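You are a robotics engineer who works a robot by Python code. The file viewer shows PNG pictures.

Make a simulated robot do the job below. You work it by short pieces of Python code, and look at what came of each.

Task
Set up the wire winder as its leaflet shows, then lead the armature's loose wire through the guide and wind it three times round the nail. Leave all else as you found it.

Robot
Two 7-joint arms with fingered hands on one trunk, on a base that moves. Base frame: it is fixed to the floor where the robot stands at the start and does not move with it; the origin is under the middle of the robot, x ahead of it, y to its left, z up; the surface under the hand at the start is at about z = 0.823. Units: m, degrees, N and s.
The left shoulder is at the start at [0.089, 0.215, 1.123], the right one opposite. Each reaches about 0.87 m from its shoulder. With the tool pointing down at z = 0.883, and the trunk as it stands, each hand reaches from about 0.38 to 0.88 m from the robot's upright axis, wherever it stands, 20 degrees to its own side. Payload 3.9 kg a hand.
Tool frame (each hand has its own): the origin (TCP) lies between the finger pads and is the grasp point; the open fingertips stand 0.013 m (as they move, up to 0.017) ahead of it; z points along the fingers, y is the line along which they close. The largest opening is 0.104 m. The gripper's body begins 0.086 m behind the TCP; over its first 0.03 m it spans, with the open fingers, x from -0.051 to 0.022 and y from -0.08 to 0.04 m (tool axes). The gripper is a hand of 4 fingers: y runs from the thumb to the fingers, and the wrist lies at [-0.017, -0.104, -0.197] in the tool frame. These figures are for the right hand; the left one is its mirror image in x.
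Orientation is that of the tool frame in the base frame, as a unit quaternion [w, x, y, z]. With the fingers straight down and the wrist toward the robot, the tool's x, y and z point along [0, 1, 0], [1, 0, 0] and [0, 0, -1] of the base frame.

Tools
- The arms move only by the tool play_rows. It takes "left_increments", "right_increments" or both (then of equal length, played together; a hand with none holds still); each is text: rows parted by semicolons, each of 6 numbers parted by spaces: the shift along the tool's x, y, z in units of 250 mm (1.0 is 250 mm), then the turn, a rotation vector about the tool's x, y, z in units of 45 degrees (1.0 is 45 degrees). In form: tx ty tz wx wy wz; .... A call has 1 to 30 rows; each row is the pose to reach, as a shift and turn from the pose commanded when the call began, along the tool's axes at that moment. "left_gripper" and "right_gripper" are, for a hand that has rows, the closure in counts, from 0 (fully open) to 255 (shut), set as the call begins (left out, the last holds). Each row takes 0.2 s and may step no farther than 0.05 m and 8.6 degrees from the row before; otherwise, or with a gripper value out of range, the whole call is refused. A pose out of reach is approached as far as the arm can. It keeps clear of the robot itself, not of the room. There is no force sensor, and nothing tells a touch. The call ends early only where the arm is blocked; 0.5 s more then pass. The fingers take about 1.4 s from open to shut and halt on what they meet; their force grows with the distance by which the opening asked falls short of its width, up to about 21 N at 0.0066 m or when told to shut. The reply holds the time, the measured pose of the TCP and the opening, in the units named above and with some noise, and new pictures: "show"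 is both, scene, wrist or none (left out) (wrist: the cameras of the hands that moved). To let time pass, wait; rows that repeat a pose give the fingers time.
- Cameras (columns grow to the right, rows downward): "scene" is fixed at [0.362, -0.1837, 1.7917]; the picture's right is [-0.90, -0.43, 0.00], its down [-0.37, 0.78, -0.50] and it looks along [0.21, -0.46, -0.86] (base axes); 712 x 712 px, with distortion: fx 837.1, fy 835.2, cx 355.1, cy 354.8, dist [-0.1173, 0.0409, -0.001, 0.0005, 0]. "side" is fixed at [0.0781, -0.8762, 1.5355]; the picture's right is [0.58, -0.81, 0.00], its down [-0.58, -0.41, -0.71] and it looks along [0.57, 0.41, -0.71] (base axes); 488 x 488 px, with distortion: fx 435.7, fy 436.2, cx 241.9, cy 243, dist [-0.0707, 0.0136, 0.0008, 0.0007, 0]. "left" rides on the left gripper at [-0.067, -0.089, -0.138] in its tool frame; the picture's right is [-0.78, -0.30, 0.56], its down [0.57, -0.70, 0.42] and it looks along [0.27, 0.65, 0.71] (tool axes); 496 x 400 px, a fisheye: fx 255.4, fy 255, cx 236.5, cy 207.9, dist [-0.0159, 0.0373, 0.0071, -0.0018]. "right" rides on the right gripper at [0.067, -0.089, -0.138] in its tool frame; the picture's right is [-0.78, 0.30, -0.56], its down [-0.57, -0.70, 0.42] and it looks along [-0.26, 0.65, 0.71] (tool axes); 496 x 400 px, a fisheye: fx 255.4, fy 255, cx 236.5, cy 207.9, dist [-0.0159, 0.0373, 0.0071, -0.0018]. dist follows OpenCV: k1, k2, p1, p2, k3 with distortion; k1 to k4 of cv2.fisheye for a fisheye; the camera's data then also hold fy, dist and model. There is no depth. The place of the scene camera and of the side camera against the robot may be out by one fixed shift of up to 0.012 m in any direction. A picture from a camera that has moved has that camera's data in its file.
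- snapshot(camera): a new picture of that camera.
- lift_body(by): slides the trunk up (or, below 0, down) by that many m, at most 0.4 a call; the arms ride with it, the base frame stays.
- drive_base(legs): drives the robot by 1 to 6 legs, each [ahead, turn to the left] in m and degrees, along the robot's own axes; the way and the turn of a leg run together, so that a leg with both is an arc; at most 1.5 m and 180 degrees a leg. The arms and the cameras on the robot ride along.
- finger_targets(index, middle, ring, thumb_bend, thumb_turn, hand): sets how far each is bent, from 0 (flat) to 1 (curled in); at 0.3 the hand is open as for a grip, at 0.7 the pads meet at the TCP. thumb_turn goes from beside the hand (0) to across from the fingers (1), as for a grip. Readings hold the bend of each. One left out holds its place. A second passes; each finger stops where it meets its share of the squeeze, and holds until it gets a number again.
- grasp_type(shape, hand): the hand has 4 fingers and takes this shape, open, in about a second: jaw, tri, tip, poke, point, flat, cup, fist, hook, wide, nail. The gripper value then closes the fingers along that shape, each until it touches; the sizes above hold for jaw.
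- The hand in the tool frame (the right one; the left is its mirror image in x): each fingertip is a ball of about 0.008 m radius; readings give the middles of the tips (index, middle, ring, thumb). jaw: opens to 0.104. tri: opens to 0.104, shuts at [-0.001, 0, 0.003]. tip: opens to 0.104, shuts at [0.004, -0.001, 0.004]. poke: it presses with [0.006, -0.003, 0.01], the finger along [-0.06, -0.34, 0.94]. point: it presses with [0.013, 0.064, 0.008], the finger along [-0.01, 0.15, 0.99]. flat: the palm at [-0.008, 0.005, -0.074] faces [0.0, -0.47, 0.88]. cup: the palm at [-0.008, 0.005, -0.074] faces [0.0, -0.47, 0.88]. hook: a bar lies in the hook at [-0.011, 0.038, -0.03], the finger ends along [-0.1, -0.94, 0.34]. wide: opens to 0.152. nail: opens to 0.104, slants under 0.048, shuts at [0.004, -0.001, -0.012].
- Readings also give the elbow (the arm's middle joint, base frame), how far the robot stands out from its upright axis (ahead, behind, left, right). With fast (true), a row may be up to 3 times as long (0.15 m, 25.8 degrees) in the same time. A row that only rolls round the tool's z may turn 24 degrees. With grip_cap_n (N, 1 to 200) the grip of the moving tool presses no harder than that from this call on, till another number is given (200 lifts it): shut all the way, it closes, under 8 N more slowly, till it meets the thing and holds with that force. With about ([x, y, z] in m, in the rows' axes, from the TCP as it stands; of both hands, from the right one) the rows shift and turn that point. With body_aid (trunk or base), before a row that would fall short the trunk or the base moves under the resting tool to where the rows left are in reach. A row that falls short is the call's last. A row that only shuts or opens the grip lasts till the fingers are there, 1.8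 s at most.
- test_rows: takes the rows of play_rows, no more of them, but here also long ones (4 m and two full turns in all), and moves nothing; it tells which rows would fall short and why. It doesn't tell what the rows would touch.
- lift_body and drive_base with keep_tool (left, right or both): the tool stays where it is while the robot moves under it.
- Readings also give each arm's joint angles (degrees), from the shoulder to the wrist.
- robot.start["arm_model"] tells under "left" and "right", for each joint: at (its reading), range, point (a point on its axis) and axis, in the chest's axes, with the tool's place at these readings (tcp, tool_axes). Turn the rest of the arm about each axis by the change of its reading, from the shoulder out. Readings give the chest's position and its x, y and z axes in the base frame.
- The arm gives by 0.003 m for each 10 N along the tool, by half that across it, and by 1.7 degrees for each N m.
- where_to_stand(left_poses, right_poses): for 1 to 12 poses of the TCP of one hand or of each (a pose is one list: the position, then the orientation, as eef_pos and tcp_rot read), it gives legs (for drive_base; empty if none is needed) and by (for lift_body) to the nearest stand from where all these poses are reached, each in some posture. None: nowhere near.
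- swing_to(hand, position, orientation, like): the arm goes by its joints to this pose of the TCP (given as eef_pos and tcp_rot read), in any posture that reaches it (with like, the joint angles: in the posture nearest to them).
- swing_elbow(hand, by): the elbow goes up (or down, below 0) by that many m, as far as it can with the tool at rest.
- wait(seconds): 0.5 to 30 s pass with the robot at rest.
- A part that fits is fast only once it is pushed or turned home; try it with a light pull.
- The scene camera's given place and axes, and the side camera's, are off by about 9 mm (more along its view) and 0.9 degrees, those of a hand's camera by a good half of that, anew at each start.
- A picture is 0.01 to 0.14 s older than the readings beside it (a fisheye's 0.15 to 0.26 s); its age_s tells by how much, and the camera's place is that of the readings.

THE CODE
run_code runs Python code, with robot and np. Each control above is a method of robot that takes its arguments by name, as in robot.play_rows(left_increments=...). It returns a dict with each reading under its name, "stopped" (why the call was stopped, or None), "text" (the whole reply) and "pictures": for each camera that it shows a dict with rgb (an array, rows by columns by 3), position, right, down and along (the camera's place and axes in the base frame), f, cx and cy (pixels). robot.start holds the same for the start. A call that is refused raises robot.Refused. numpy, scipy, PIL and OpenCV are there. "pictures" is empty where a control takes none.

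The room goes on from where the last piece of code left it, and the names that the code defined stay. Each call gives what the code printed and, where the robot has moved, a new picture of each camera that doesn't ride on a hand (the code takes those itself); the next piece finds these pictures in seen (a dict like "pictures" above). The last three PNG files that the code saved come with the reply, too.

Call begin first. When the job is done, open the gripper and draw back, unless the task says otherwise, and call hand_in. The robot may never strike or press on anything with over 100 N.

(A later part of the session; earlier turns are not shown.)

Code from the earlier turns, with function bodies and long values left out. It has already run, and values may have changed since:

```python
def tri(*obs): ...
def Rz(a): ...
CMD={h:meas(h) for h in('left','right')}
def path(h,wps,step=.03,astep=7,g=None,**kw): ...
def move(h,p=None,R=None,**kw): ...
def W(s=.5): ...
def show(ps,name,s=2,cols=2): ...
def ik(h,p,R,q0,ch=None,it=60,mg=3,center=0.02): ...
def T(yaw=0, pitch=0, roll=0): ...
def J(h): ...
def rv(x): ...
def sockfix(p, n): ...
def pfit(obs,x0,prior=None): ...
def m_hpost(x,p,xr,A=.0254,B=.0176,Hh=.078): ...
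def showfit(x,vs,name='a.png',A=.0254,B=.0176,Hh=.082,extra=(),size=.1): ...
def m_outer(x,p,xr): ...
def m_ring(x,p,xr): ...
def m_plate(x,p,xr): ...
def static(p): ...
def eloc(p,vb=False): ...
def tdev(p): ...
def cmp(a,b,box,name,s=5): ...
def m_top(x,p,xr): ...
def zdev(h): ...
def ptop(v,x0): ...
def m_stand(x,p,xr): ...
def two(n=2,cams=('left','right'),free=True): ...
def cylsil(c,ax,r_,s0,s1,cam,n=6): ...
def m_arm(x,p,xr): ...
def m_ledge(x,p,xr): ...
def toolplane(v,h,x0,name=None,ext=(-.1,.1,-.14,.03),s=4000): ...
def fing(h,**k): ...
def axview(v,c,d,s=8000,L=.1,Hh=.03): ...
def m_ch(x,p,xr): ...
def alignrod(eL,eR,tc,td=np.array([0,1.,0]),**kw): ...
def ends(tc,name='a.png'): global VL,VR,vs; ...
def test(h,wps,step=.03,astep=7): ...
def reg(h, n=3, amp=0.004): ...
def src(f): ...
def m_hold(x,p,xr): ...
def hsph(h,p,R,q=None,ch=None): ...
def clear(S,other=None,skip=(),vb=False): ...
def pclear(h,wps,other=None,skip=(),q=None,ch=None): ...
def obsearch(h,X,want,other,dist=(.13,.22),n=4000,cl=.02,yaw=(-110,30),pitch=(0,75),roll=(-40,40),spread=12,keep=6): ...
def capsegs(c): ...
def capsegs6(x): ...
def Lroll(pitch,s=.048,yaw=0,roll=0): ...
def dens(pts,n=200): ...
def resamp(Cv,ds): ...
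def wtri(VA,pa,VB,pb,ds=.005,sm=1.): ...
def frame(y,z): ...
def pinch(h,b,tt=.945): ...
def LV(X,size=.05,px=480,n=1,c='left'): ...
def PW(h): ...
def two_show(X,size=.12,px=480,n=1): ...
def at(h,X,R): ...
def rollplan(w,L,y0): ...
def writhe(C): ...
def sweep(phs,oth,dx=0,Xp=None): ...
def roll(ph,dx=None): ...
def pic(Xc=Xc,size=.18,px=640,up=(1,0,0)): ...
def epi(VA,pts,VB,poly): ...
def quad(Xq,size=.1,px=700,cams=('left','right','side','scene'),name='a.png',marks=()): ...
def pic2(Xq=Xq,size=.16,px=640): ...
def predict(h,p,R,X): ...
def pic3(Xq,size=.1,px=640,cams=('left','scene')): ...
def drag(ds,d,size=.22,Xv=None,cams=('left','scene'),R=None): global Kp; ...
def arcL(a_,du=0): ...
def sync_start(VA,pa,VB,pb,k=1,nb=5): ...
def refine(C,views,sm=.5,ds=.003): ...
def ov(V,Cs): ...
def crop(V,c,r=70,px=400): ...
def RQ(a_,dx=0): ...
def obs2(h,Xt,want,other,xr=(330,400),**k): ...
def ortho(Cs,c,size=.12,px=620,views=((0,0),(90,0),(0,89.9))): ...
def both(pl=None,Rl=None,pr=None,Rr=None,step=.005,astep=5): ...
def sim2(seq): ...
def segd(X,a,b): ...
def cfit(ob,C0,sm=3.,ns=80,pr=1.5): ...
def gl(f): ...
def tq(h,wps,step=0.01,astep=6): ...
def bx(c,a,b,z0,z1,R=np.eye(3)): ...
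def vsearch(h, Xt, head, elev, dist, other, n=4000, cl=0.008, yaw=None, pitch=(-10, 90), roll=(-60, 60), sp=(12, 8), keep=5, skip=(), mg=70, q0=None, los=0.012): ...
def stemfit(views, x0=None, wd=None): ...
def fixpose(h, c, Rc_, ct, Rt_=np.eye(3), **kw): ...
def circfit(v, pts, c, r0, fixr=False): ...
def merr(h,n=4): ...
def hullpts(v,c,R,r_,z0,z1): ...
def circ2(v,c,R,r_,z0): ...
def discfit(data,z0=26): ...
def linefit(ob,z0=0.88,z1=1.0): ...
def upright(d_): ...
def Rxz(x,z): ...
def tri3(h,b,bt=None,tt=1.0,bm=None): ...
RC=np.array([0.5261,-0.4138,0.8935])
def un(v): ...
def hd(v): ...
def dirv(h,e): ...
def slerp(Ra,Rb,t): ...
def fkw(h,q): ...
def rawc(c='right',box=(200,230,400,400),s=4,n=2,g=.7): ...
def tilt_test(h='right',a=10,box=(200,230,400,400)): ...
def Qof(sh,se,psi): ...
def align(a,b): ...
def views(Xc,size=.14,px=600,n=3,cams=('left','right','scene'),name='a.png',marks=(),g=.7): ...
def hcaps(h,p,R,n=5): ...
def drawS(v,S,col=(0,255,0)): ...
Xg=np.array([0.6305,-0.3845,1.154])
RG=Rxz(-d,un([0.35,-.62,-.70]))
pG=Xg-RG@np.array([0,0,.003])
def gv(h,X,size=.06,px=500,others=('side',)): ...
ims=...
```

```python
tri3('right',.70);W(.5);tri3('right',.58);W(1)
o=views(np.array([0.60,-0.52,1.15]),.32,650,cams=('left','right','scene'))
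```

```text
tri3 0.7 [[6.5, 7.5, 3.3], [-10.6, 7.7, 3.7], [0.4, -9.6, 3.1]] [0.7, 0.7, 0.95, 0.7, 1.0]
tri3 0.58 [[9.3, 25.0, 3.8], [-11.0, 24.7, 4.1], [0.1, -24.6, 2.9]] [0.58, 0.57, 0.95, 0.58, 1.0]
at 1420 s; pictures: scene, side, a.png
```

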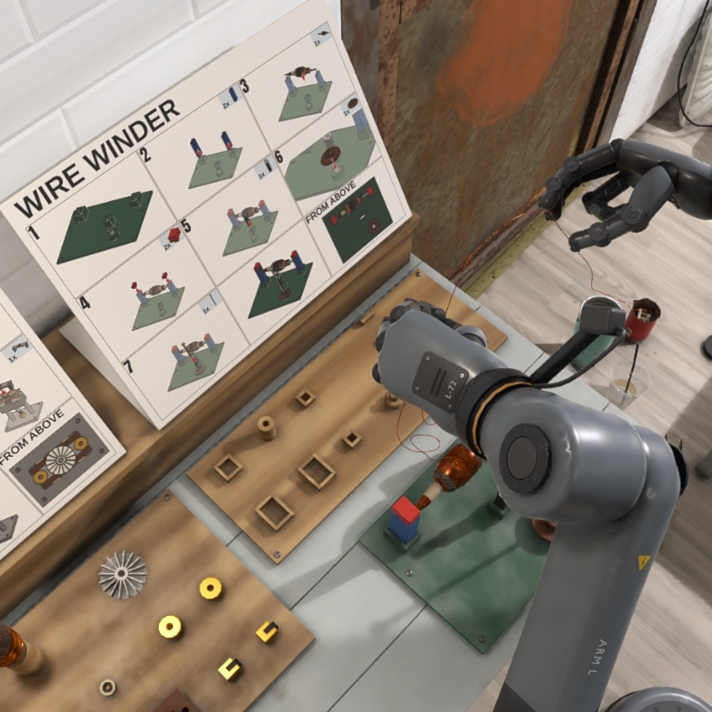

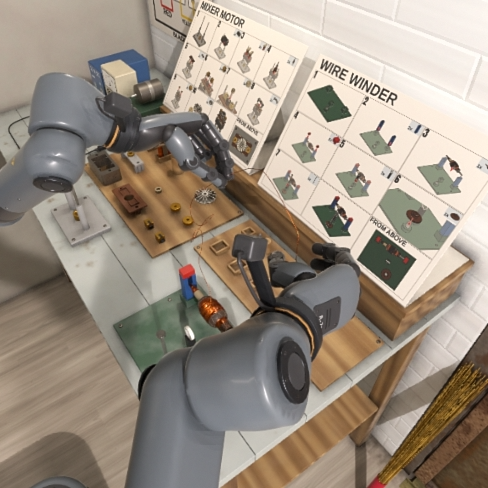

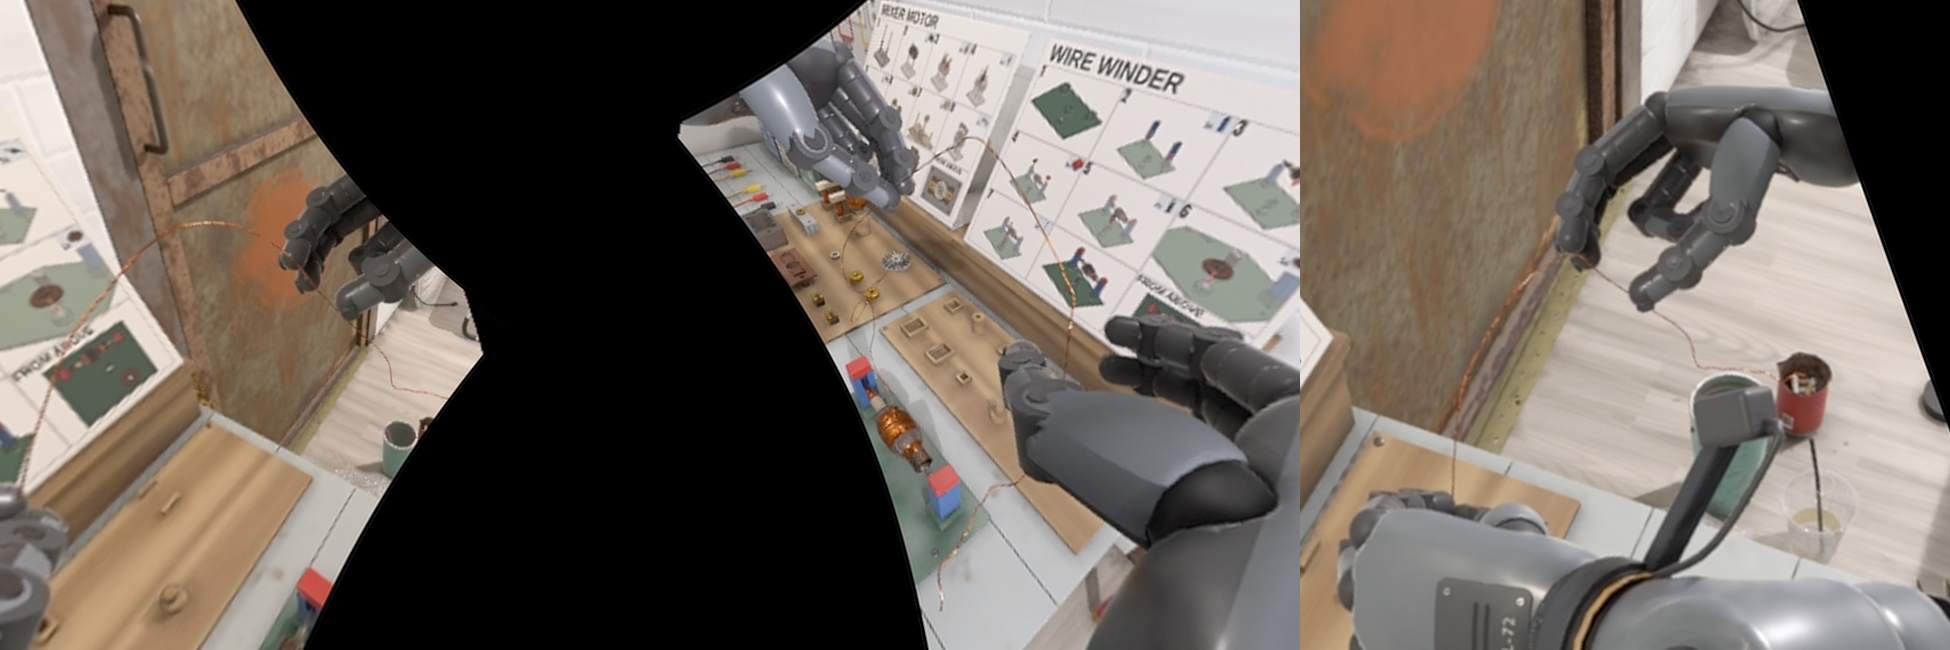

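```python
pr,Rr=CMD['right']
move('right',pr-0.05*Rr[:,2]+[0,0,0.02],step=.01);W(1)
o=views(np.array([0.60,-0.53,1.14]),.24,650,cams=('left','right','scene'))
for pit in(-25,-10,5,20):
    R=T(0,0,0);R=Rxz(dirv(90,30),dirv(90,-60));R=rv(R[:,0]*np.radians(-pit))@R
    q,e=ik('right',np.array([0.63,-0.51,1.195]),R,J('right'),it=100)
    R2=Rz(-35)@R;q2,e2=ik('right',np.array([0.585,-0.385,1.0]),R2,q,it=100)
    print(pit,hd(R[:,2]),np.round(q),round(e,4),np.round(q2),round(e2,4),clear(hcaps('right',np.array([0.585,-0.385,1.0]),R2)),clear(hcaps('right',np.array([0.63,-0.51,1.195]),R),hsph('left',*CMD['left'],J('left'))))
```

```text
-25 [133. -52.] [ 82.  53. -48.  76. 102. -85.  45.] 0.0 [ 66.  50. -66. 109.  58. -65. 114.] 0.0 (np.float64(0.07201587877258313), 'arm') (np.float64(0.09500551982473218), 'other')
-10 [109. -59.] [ 75.  62. -46.  95.  90. -72.  57.] 0.0 [ 61.  44. -65. 113.  36. -78. 123.] 0.0 (np.float64(0.07272974735784771), 'arm') (np.float64(0.09564942469613796), 'other')
5 [ 80. -60.] [ 68.  68. -45. 110.  72. -61.  71.] 0.0 [ 55.  35. -65. 111.  15. -91. 125.] 0.0 (np.float64(0.07360872664603314), 'arm') (np.float64(0.09642283421097822), 'other')
20 [ 54. -54.] [ 59.  69. -45. 119.  46. -58.  87.] 0.0 [ 47.  23. -63. 104. -10. -99. 120.] 0.0001 (np.float64(0.07018476246838115), 'nail') (np.float64(0.07702880506218872), 'other')
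at 1423 s; pictures: scene, side, a.png
```

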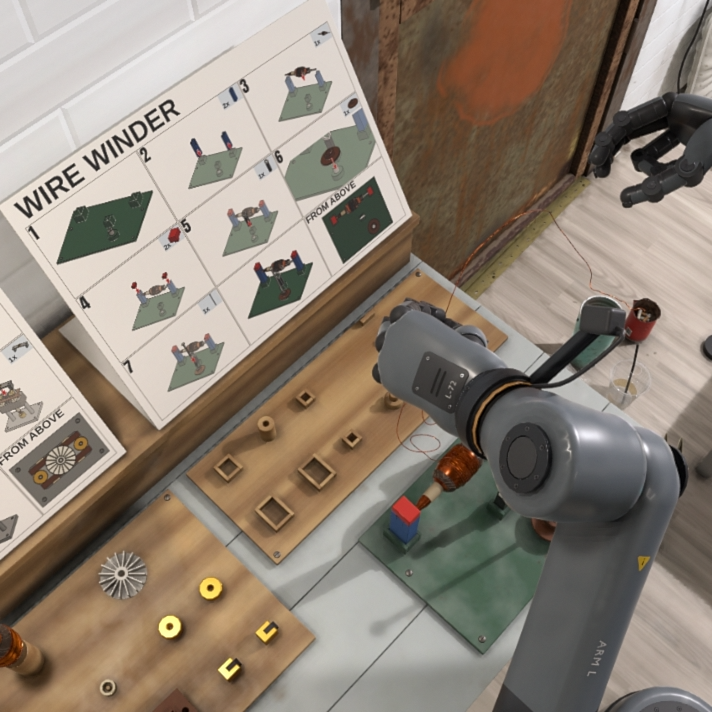

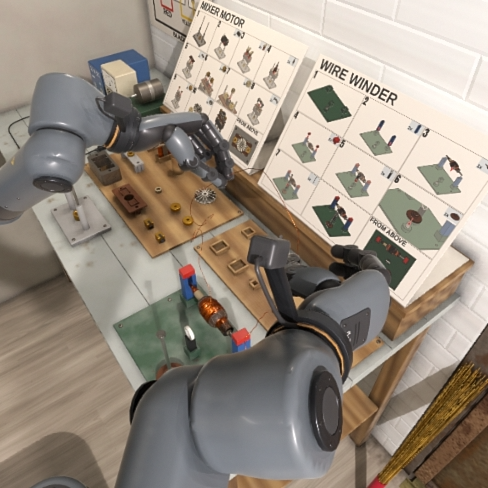

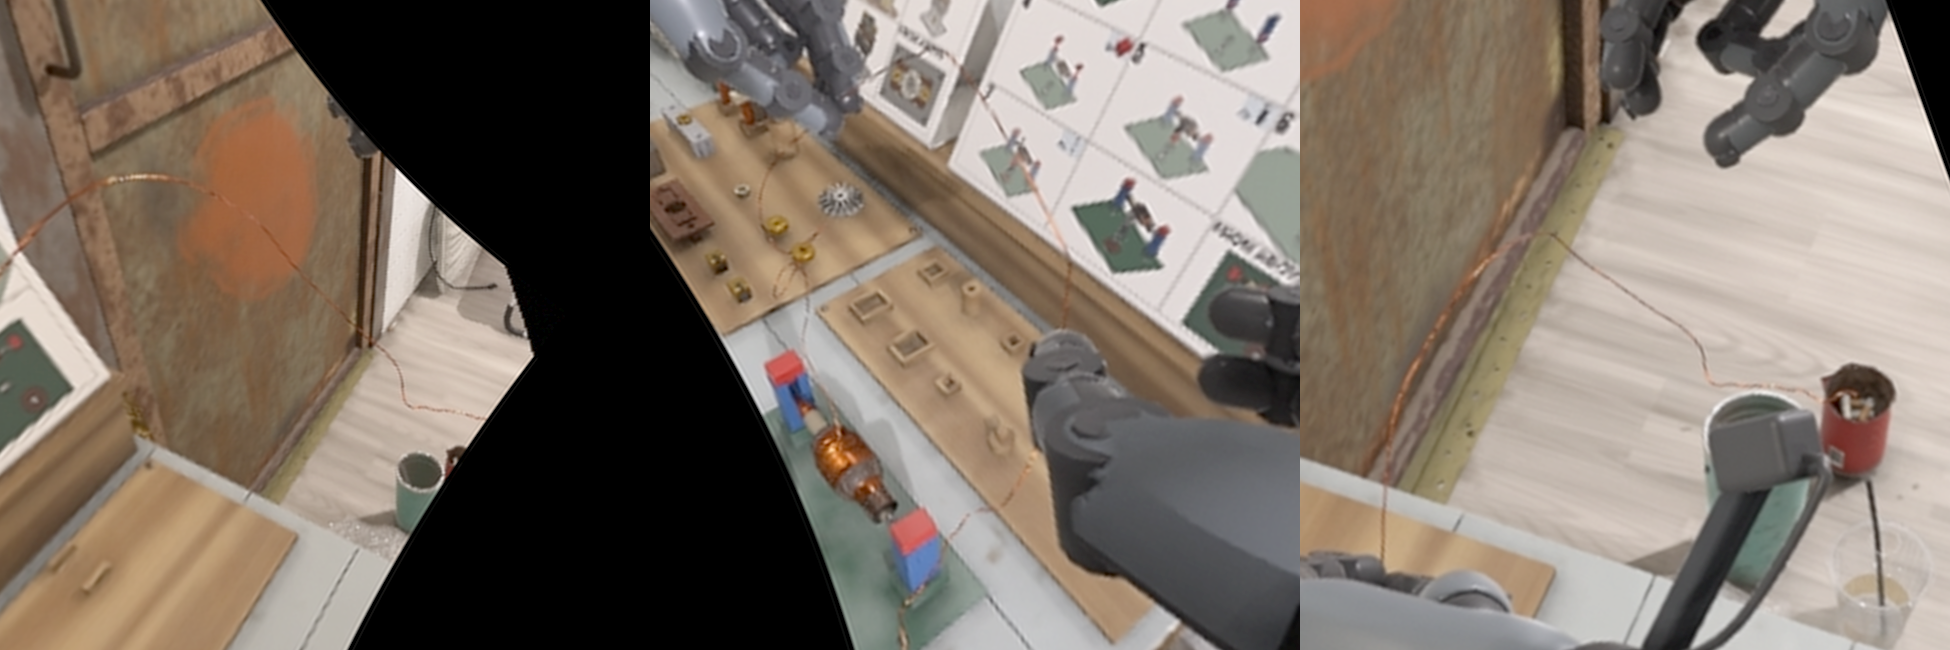

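```python
pL=[(0,272),(35,228),(70,198),(105,182),(135,177),(170,181),(205,192),(235,210),(260,228),(300,272),(350,325),(385,350),(400,372),(405,403)]
pR=[(215,80),(260,55),(285,50),(310,62),(335,92),(360,138),(385,190),(405,225),(418,255),(418,285),(410,330)]
pS=[(85,480),(92,420),(110,370),(140,320),(175,275),(205,247),(230,234),(252,235),(290,263),(340,300),(385,330),(403,350),(410,382)]
r=epi(o[1],pR,o[0],pL);print();r=epi(o[1],pR,o[2],pS)
```

```text
(215, 80) [((230, 207), [0.5965, -0.4788, 1.216])]
(260, 55) [((164, 180), [0.615, -0.4781, 1.2184])]
(285, 50) [((10, 258), [0.6445, -0.4516, 1.202]), ((129, 177), [0.6258, -0.4774, 1.2166])]
(310, 62) [((11, 257), [0.653, -0.4565, 1.1964]), ((128, 177), [0.6323, -0.4829, 1.2125])]
(335, 92) [((160, 179), [0.6334, -0.4952, 1.2061])]
(360, 138) [((202, 191), [0.6321, -0.5102, 1.1958])]
(385, 190) [((233, 209), [0.6319, -0.5243, 1.1823])]
(405, 225) [((250, 220), [0.6331, -0.5343, 1.1724])]
(418, 255) [((263, 231), [0.6331, -0.542, 1.1637])]
(418, 285) [((279, 247), [0.6295, -0.5469, 1.1548])]
(410, 330) [((303, 275), [0.6224, -0.5521, 1.1402])]

(215, 80) [((300, 272), [0.5918, -0.487, 1.2207])]
(260, 55) [((103, 385), [0.6419, -0.4377, 1.1957]), ((264, 240), [0.6063, -0.4912, 1.2258])]
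(285, 50) [((145, 313), [0.637, -0.462, 1.2079]), ((239, 233), [0.6153, -0.4919, 1.2249])]
(310, 62) []
(335, 92) []
(360, 138) [((181, 269), [0.6419, -0.4996, 1.1869]), ((216, 239), [0.6324, -0.5099, 1.1956])]
(385, 190) [((146, 311), [0.6572, -0.4997, 1.1568]), ((239, 233), [0.631, -0.5253, 1.1832])]
(405, 225) [((136, 325), [0.6653, -0.5056, 1.1381]), ((244, 233), [0.633, -0.5344, 1.1725])]
(418, 255) [((121, 349), [0.6741, -0.5078, 1.1174]), ((252, 235), [0.6332, -0.5419, 1.1635])]
(418, 285) [((98, 398), [0.6837, -0.5025, 1.0883]), ((268, 243), [0.6294, -0.5471, 1.1551])]
(410, 330) [((85, 472), [0.6905, -0.4958, 1.0439]), ((291, 264), [0.6221, -0.5523, 1.1405])]
at 1423 s; pictures: none, as the robot has not moved
```

```python
Gp=np.array([0.6318,-0.5175,1.1895]);e_=un([0.03,0.755,0.655])
Rg=Rxz(e_,dirv(90,-49));Rg=rv(Rg[:,0]*np.radians(8))@Rg;print(hd(Rg[:,2]))
pg=Gp-Rg@np.array([0,0,.0055])
wps=[(pg-0.06*Rg[:,2],Rg),(pg-0.025*Rg[:,2],Rg)]
print(tq('right',wps,step=.02),pclear('right',wps+[(pg,Rg)],hsph('left',*CMD['left'],J('left'))))
path('right',wps,step=.015);W(.5)
o=quad(Gp,.1,600,cams=('left','right','side','scene'),marks=[Gp,Gp+.015*e_,Gp-.015*e_]);print(J('right'))
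```

```text
[102. -48.]
every row is in reach (np.float64(0.101), 'other', 'margin', 25, 'err', np.float64(0.0), array([ 65.,  64., -37.,  98.,  92., -65.,  58.]))
[66.7, 63.5, -36.2, 94.5, 94.2, -67.9, 55.6]
at 1426 s; pictures: scene, side, a.png
```

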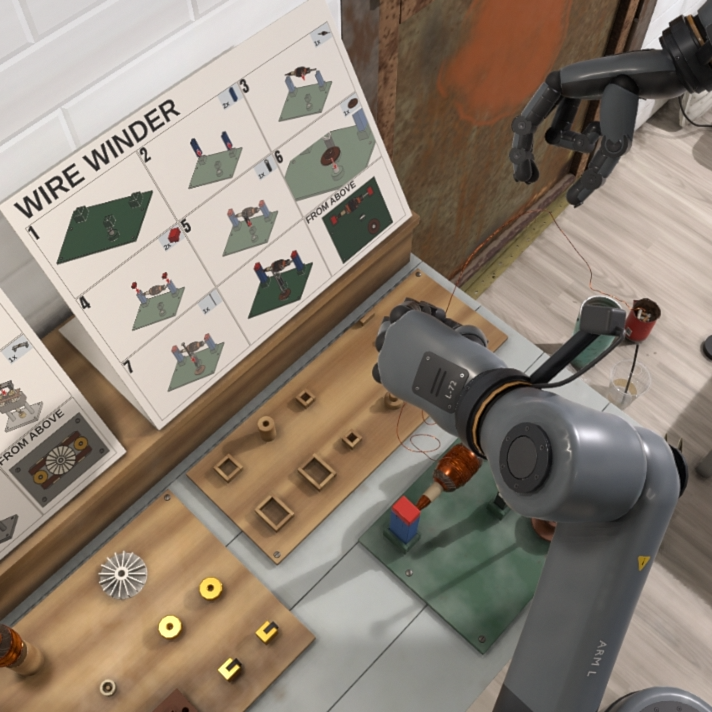

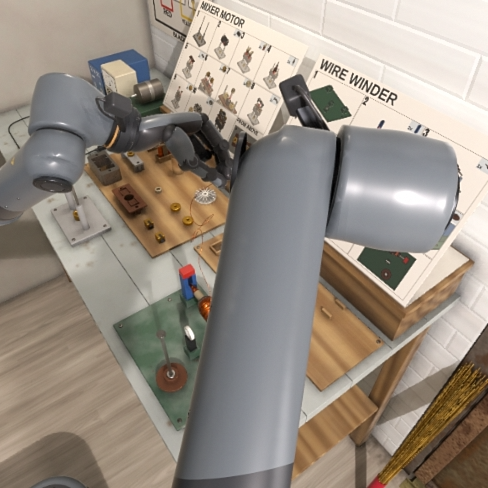

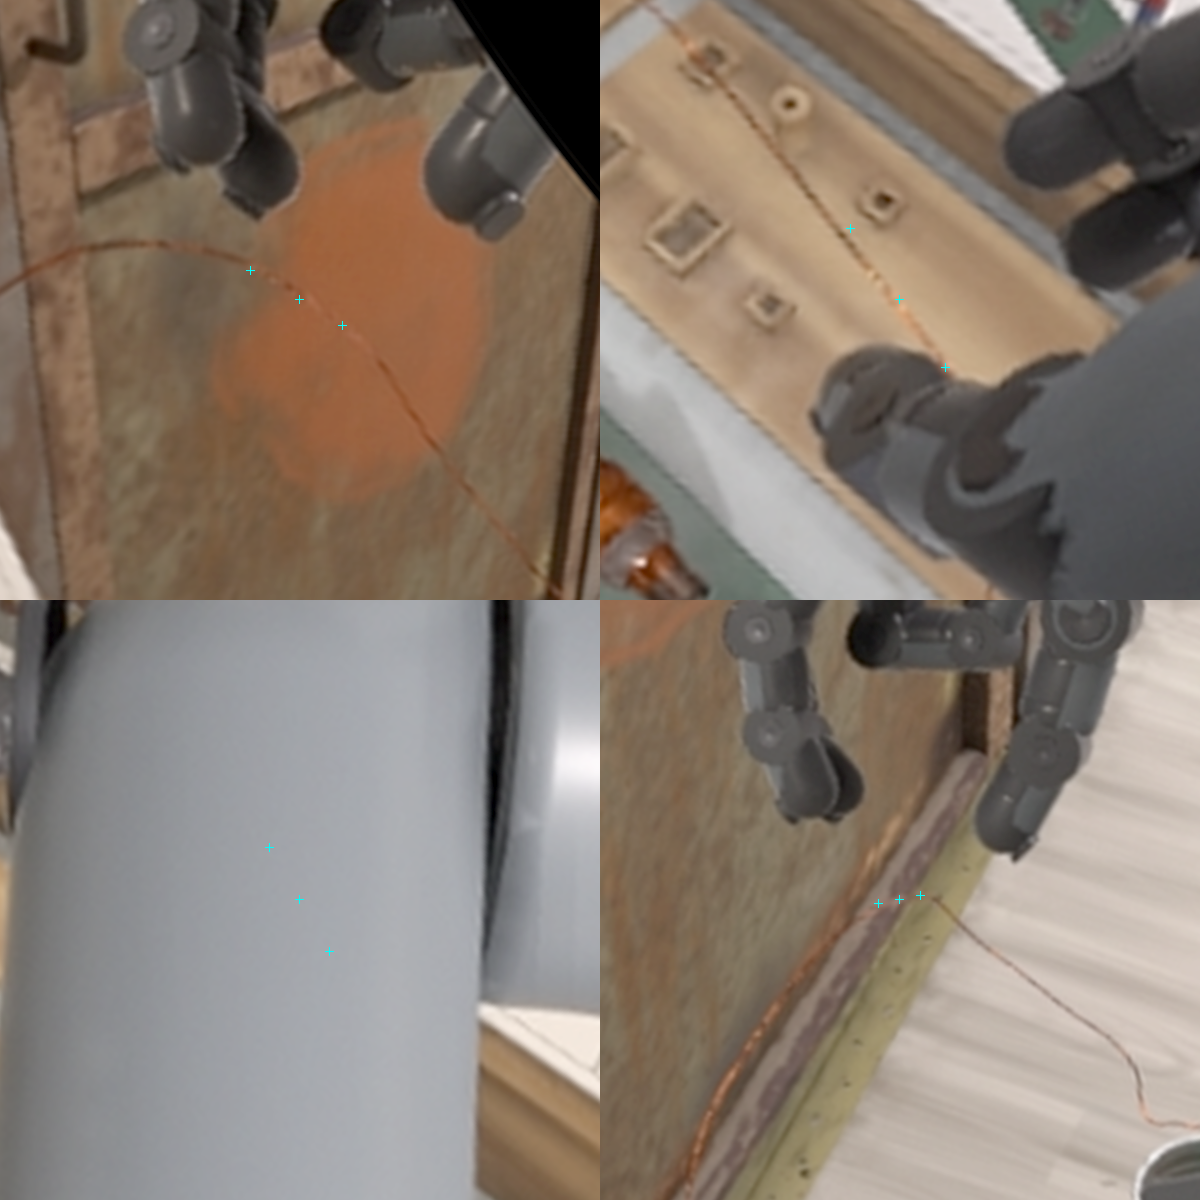

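```python
move('right',pg,Rg,step=.008)
ims=[]
for b in(.68,.70):
    tri3('right',b);ims+=gv('right',Gp,others=('scene',))
show(ims,'a.png',1,4)
```

```text
tri3 0.68 [[8.4, 10.7, 4.1], [-10.8, 11.0, 5.2], [-0.3, -11.2, 2.4]] [0.67, 0.68, 0.95, 0.68, 1.0]
tri3 0.7 [[6.8, 7.5, 3.5], [-11.4, 6.7, 4.7], [0.9, -9.0, 2.3]] [0.7, 0.7, 0.95, 0.71, 1.0]
at 1429 s; pictures: scene, side, a.png
```

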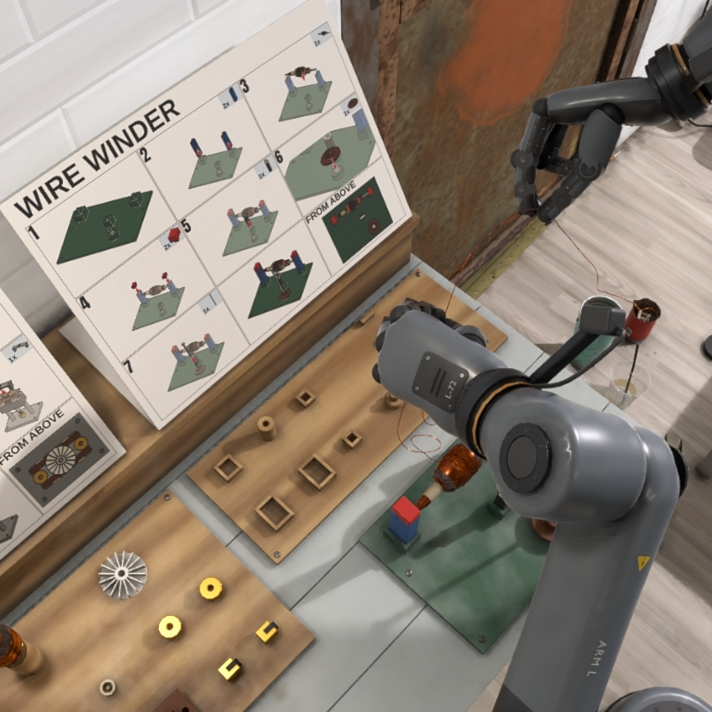

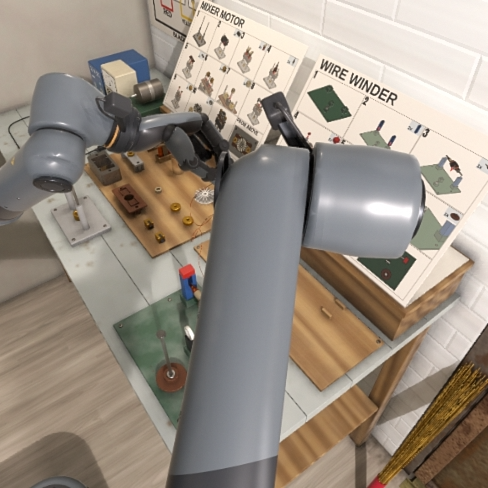

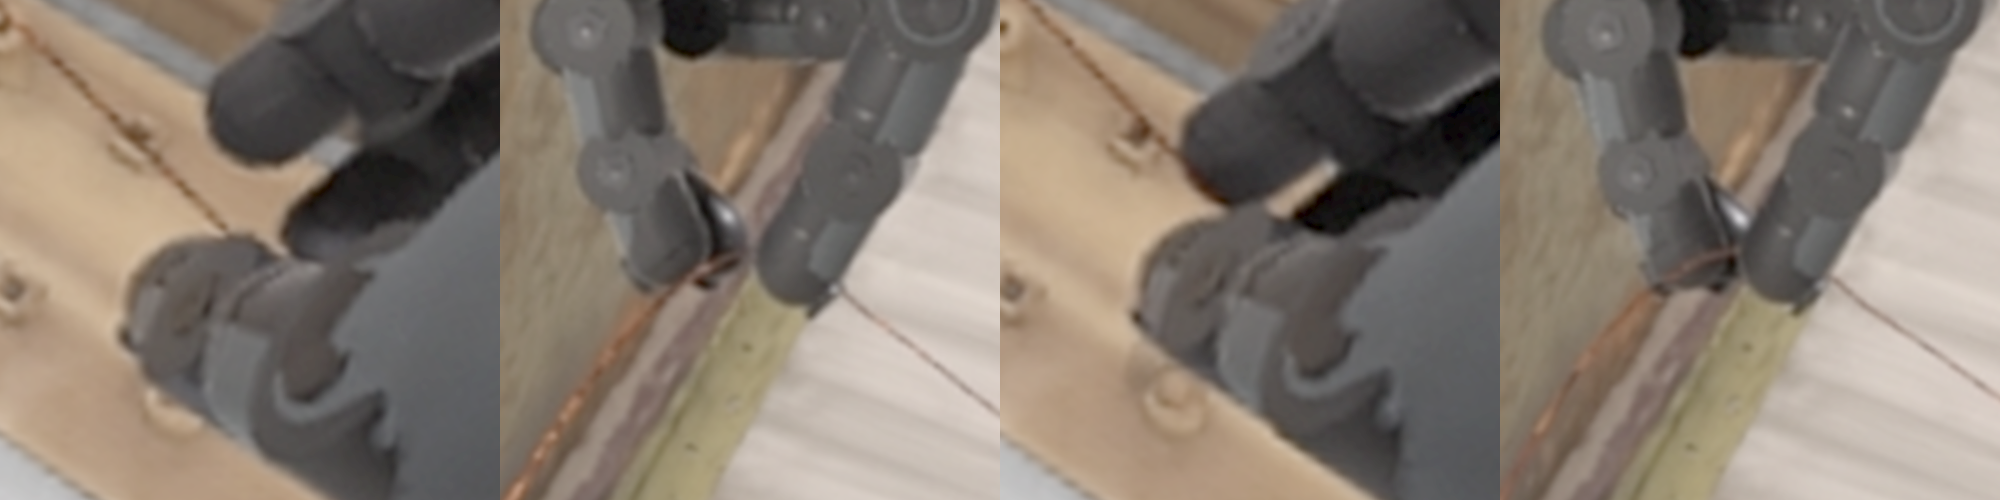

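```python
ims=[]
for b in(.712,.724):
    tri3('right',b);ims+=gv('right',Gp,others=('scene',))
show(ims,'b.png',1,4)
tilt_test('right',7,(200,230,400,400))
```

```text
tri3 0.712 [[6.9, 5.8, 2.9], [-10.9, 5.8, 1.6], [-0.1, -7.5, 1.7]] [0.71, 0.71, 0.95, 0.69, 1.0]
tri3 0.724 [[6.8, 4.2, 2.4], [-11.1, 3.3, 1.4], [0.9, -6.9, 2.3]] [0.72, 0.72, 0.95, 0.72, 1.0]
at 1437 s; pictures: scene, side, b.png, a.png
```

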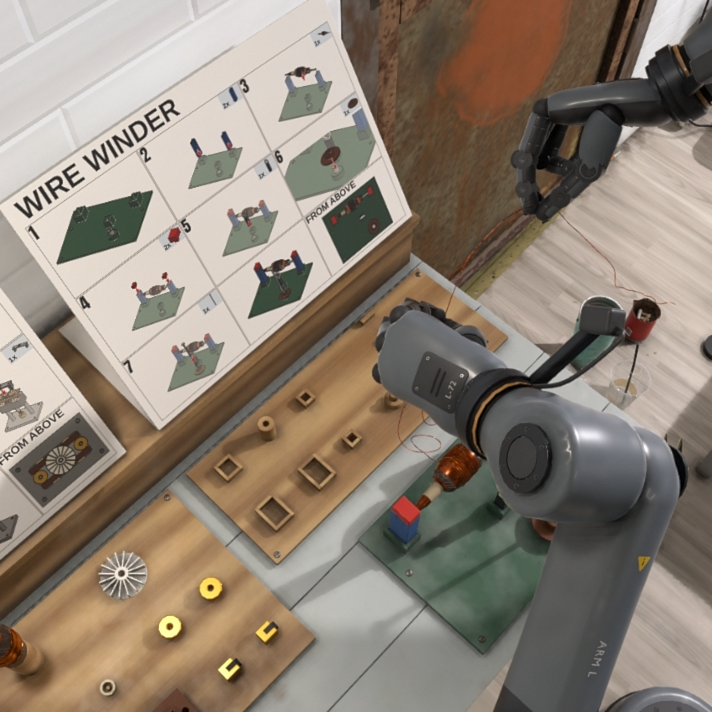

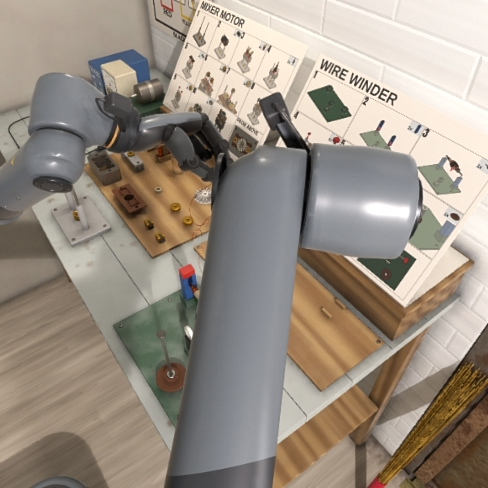

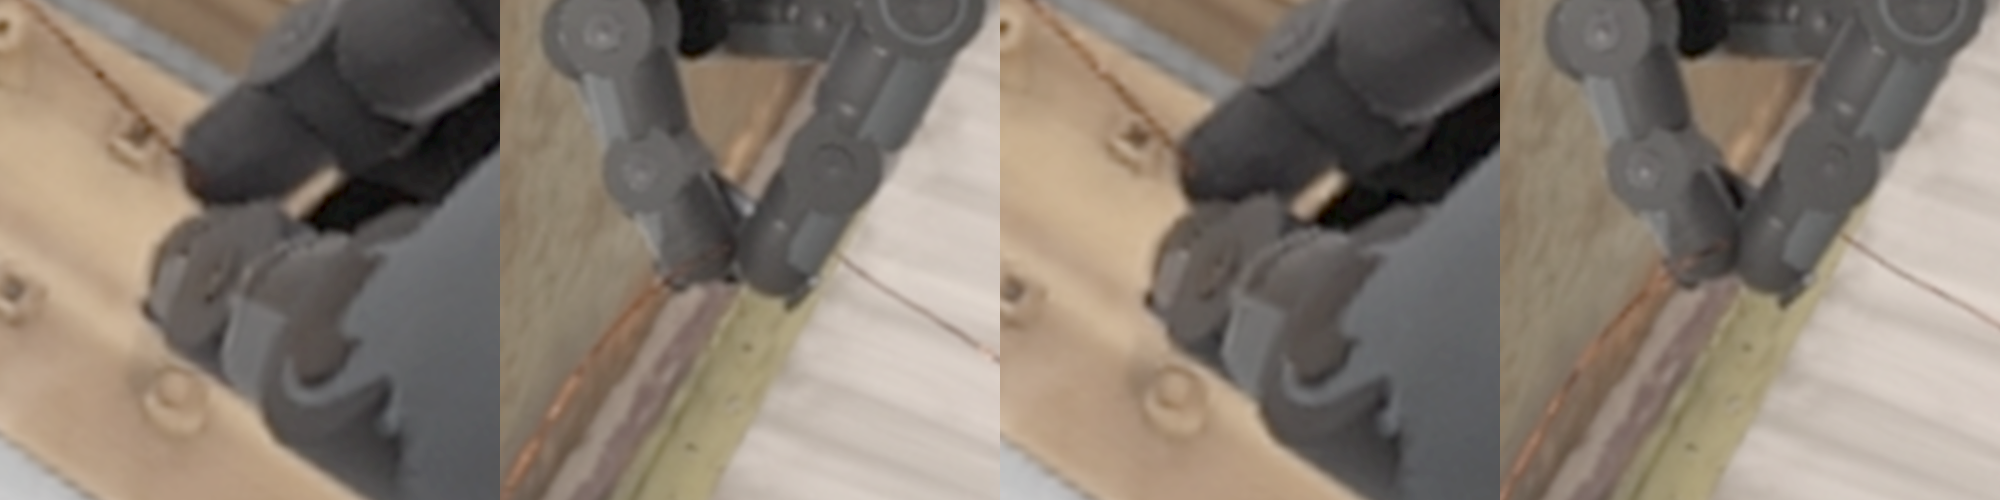

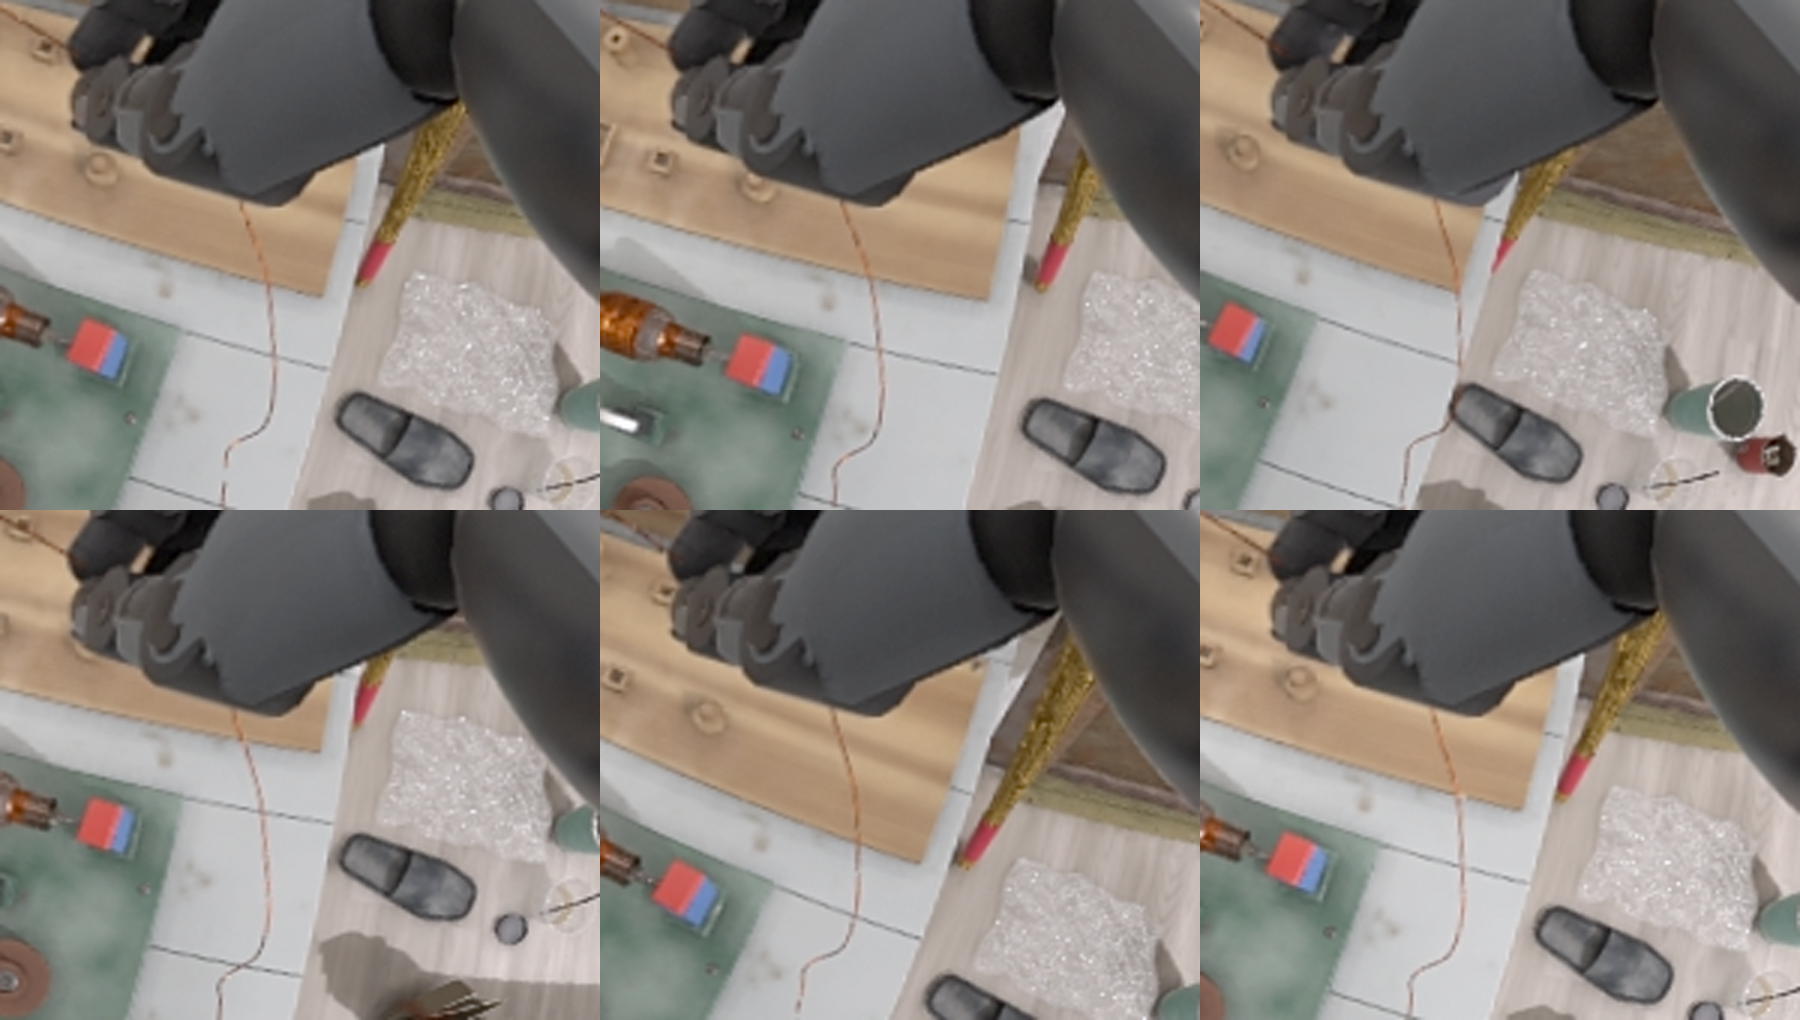

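```python
tri3('left',.70);tri3('left',.60);W(.5)
pl,Rl=CMD['left']
move('left',pl-0.06*Rl[:,2],step=.01)
wps=[(np.array([0.52,-0.27,1.16]),T(-45,30,-15)),(np.array([0.50,-0.28,1.06]),T(-45,45,0)),(np.array([0.51,-0.31,0.975]),T(-35,58,10))]
print(tq('left',wps,step=.025),pclear('left',wps,None))
path('left',wps,step=.025);W(.5)
o=views(np.array([0.58,-0.54,1.11]),.2,650,cams=('left','right','scene'))
```

```text
tri3 0.7 [[-7.6, 7.8, 3.4], [11.0, 7.7, 4.0], [0.2, -9.4, 2.6]] [0.7, 0.7, 0.95, 0.7, 1.0]
tri3 0.6 [[-9.4, 21.2, 3.8], [10.7, 21.1, 3.6], [0.2, -20.6, 2.9]] [0.59, 0.6, 0.95, 0.61, 1.0]
every row is in reach (np.float64(0.06), 'postL', 'margin', 5, 'err', np.float64(0.0), array([-16.,  19., -26., 125.,   2.,  -7.,   3.]))
at 1446 s; pictures: scene, side, a.png
```

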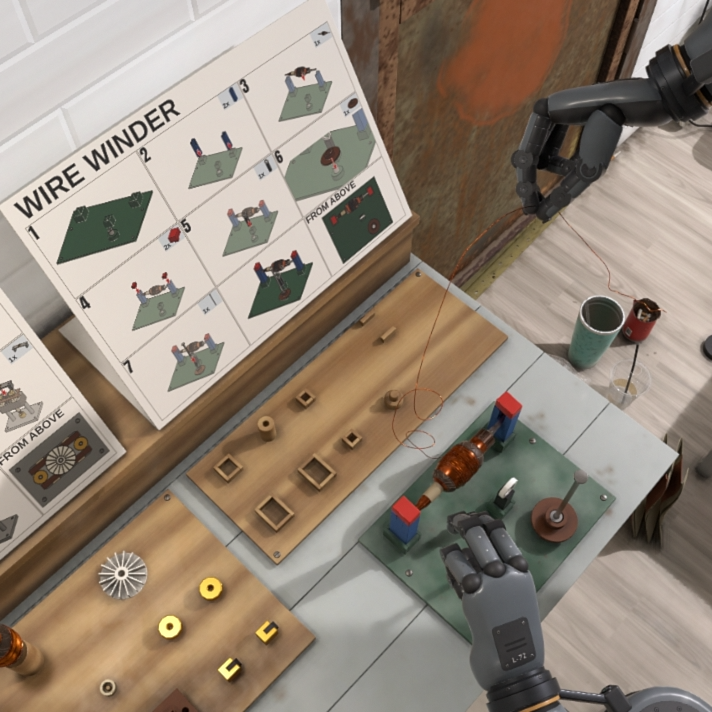

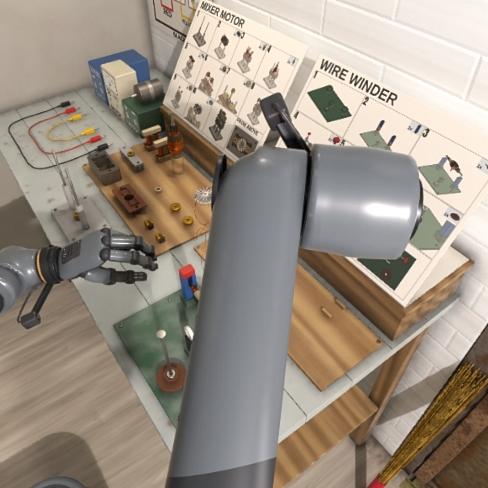

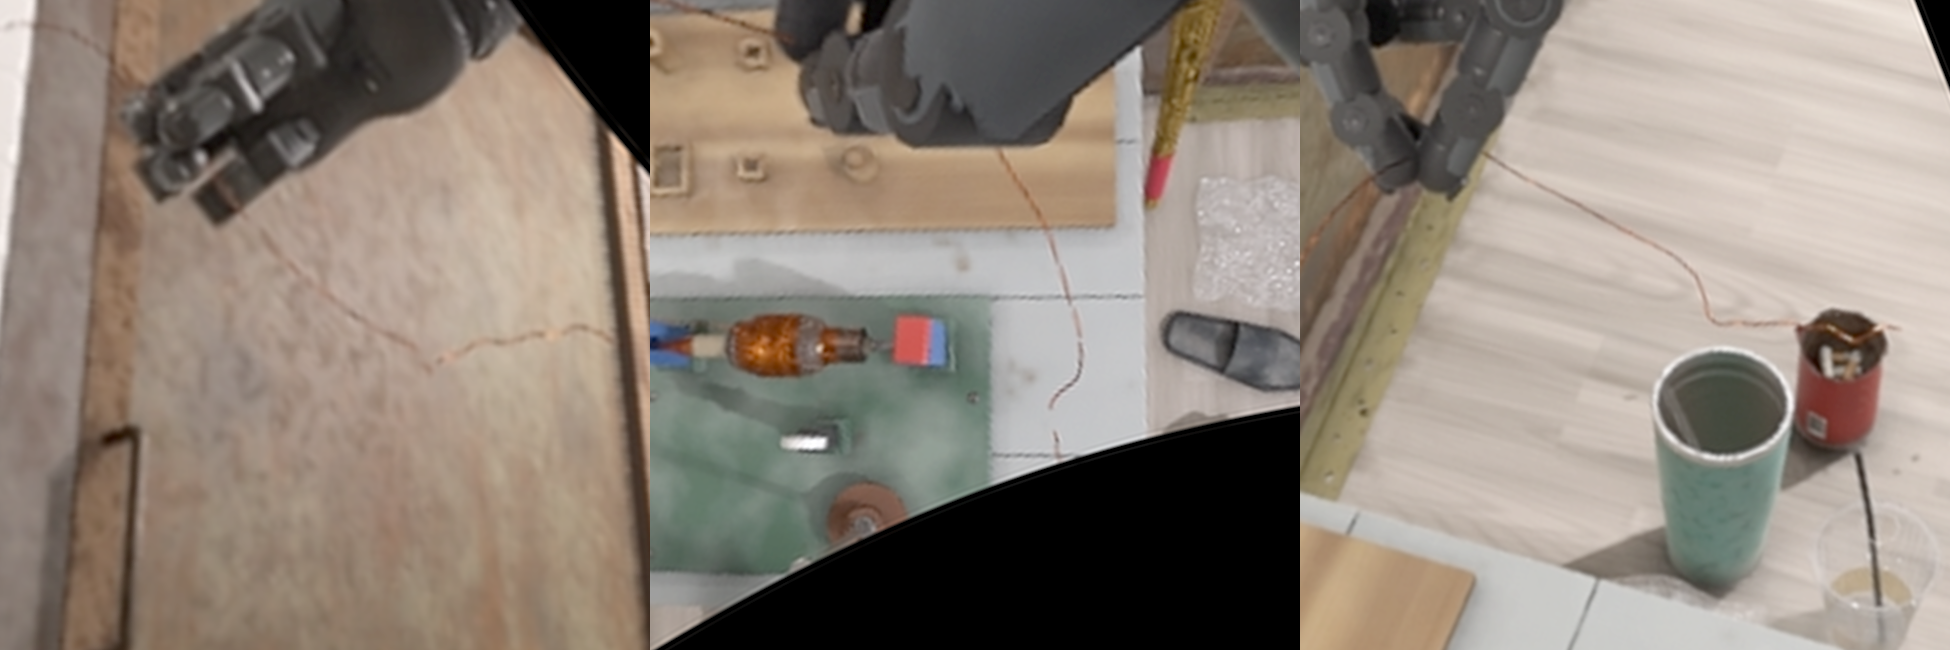

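```python
pL=[(265,235),(310,280),(360,318),(405,345),(425,360),(432,368),(460,348),(510,338),(545,335),(575,326),(595,330),(615,341)]
pS=[(185,153),(250,185),(320,222),(375,257),(398,277),(408,305),(415,322),(460,323),(505,327),(530,331),(548,339),(570,333),(600,328)]
pR=[(350,150),(390,215),(420,290),(430,345),(428,378),(410,395),(402,408),(408,460)]
print(tri((o[0],np.array([615,341.])),(o[2],np.array([600,328.]))),tri((o[1],np.array([402,408.])),(o[2],np.array([415,322.])),(o[0],np.array([432,368.]))))
r=epi(o[2],pS,o[0],pL)
```

```text
(array([ 0.5021, -0.5784,  1.0936]), array([0.0007, 0.0007])) (array([ 0.5557, -0.5623,  1.095 ]), array([0.0021, 0.0017, 0.0005]))
(185, 153) []
(250, 185) [((298, 269), [0.61, -0.5576, 1.145])]
(320, 222) [((358, 317), [0.5908, -0.5671, 1.1242])]
(375, 257) [((405, 345), [0.5736, -0.5702, 1.1103])]
(398, 277) [((424, 359), [0.5659, -0.5703, 1.1033])]
(408, 305) [((424, 358), [0.5602, -0.5633, 1.0999])]
(415, 322) [((425, 360), [0.5566, -0.5594, 1.0974])]
(460, 323) [((466, 344), [0.5428, -0.562, 1.0994])]
(505, 327) [((512, 338), [0.5292, -0.5659, 1.0984])]
(530, 331) [((537, 337), [0.5215, -0.5678, 1.0971])]
(548, 339) [((554, 332), [0.5154, -0.567, 1.0966])]
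(570, 333) [((579, 326), [0.5094, -0.5707, 1.0977])]
(600, 328) []
at 1446 s; pictures: none, as the robot has not moved
```

```python
pr,Rr=CMD['right']
E=np.array([x[0] for x in r[1:-1]]+[[0.5021,-0.5784,1.0936]]);ET=(E-pr)@Rr
Hh,E1,tip=E[5],E[9],E[-1];s0=un(E1-Hh);RR0=Rr.copy();print(hd(s0),hd(tip-E1))
RT=Qof(160,-16,0)@RR0;print((RT@ET[-1]).round(3),hd(RT[:,0]),hd(RT[:,2]))
pT=RC+np.array([0.015,0,0.004])-RT@ET[-1];print(pT)
wps=[(pT+[0.02,-0.07,0.10],slerp(Rr,RT,.8)),(pT+[0.005,-0.005,0.045],RT)]
pE=RC-RT@ET[5]
print(tq('right',wps+[(pT,RT),(pE,RT)],step=.02),pclear('right',wps+[(pT,RT),(pE,RT)],hsph('left',*CMD['left'],J('left'))))
```

```text
[190.  -1.] [221. -10.]
[-0.113  0.005 -0.132] [71. 42.] [ 56. -47.]
[ 0.654  -0.4189  1.0299]
every row is in reach (np.float64(0.056), 'nail', 'margin', 28, 'err', np.float64(0.0), array([ 24.,  24., -40., 116.,  -4., -69.,  95.]))
at 1446 s; pictures: scene, side
```

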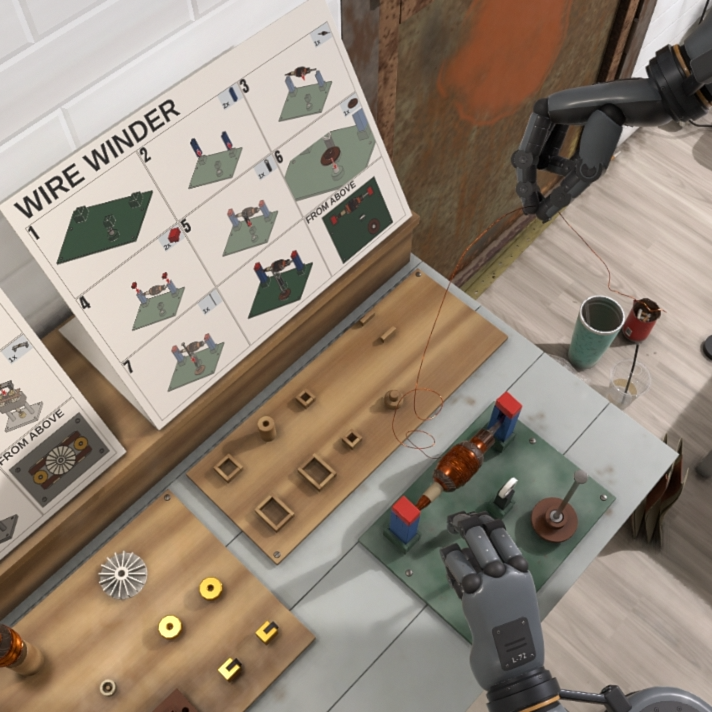

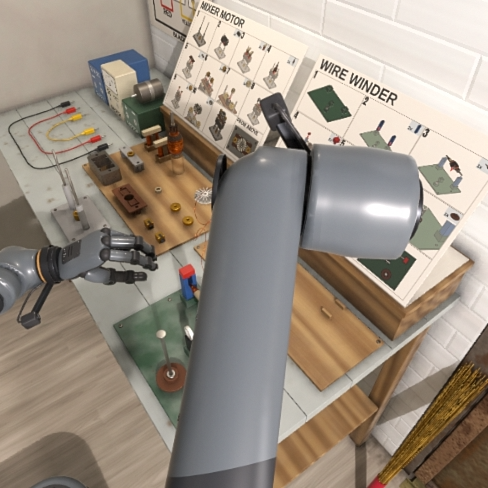

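```python
path('right',wps,step=.01,astep=4);W(1);print(J('right'))
o=views(np.array([0.57,-0.42,0.95]),.18,650,marks=[RC,CMD['right'][0]+RT@ET[-1]])
```

```text
[54.8, 47.0, -56.4, 108.3, 19.4, -62.1, 115.6]
at 1451 s; pictures: scene, side, a.png
```

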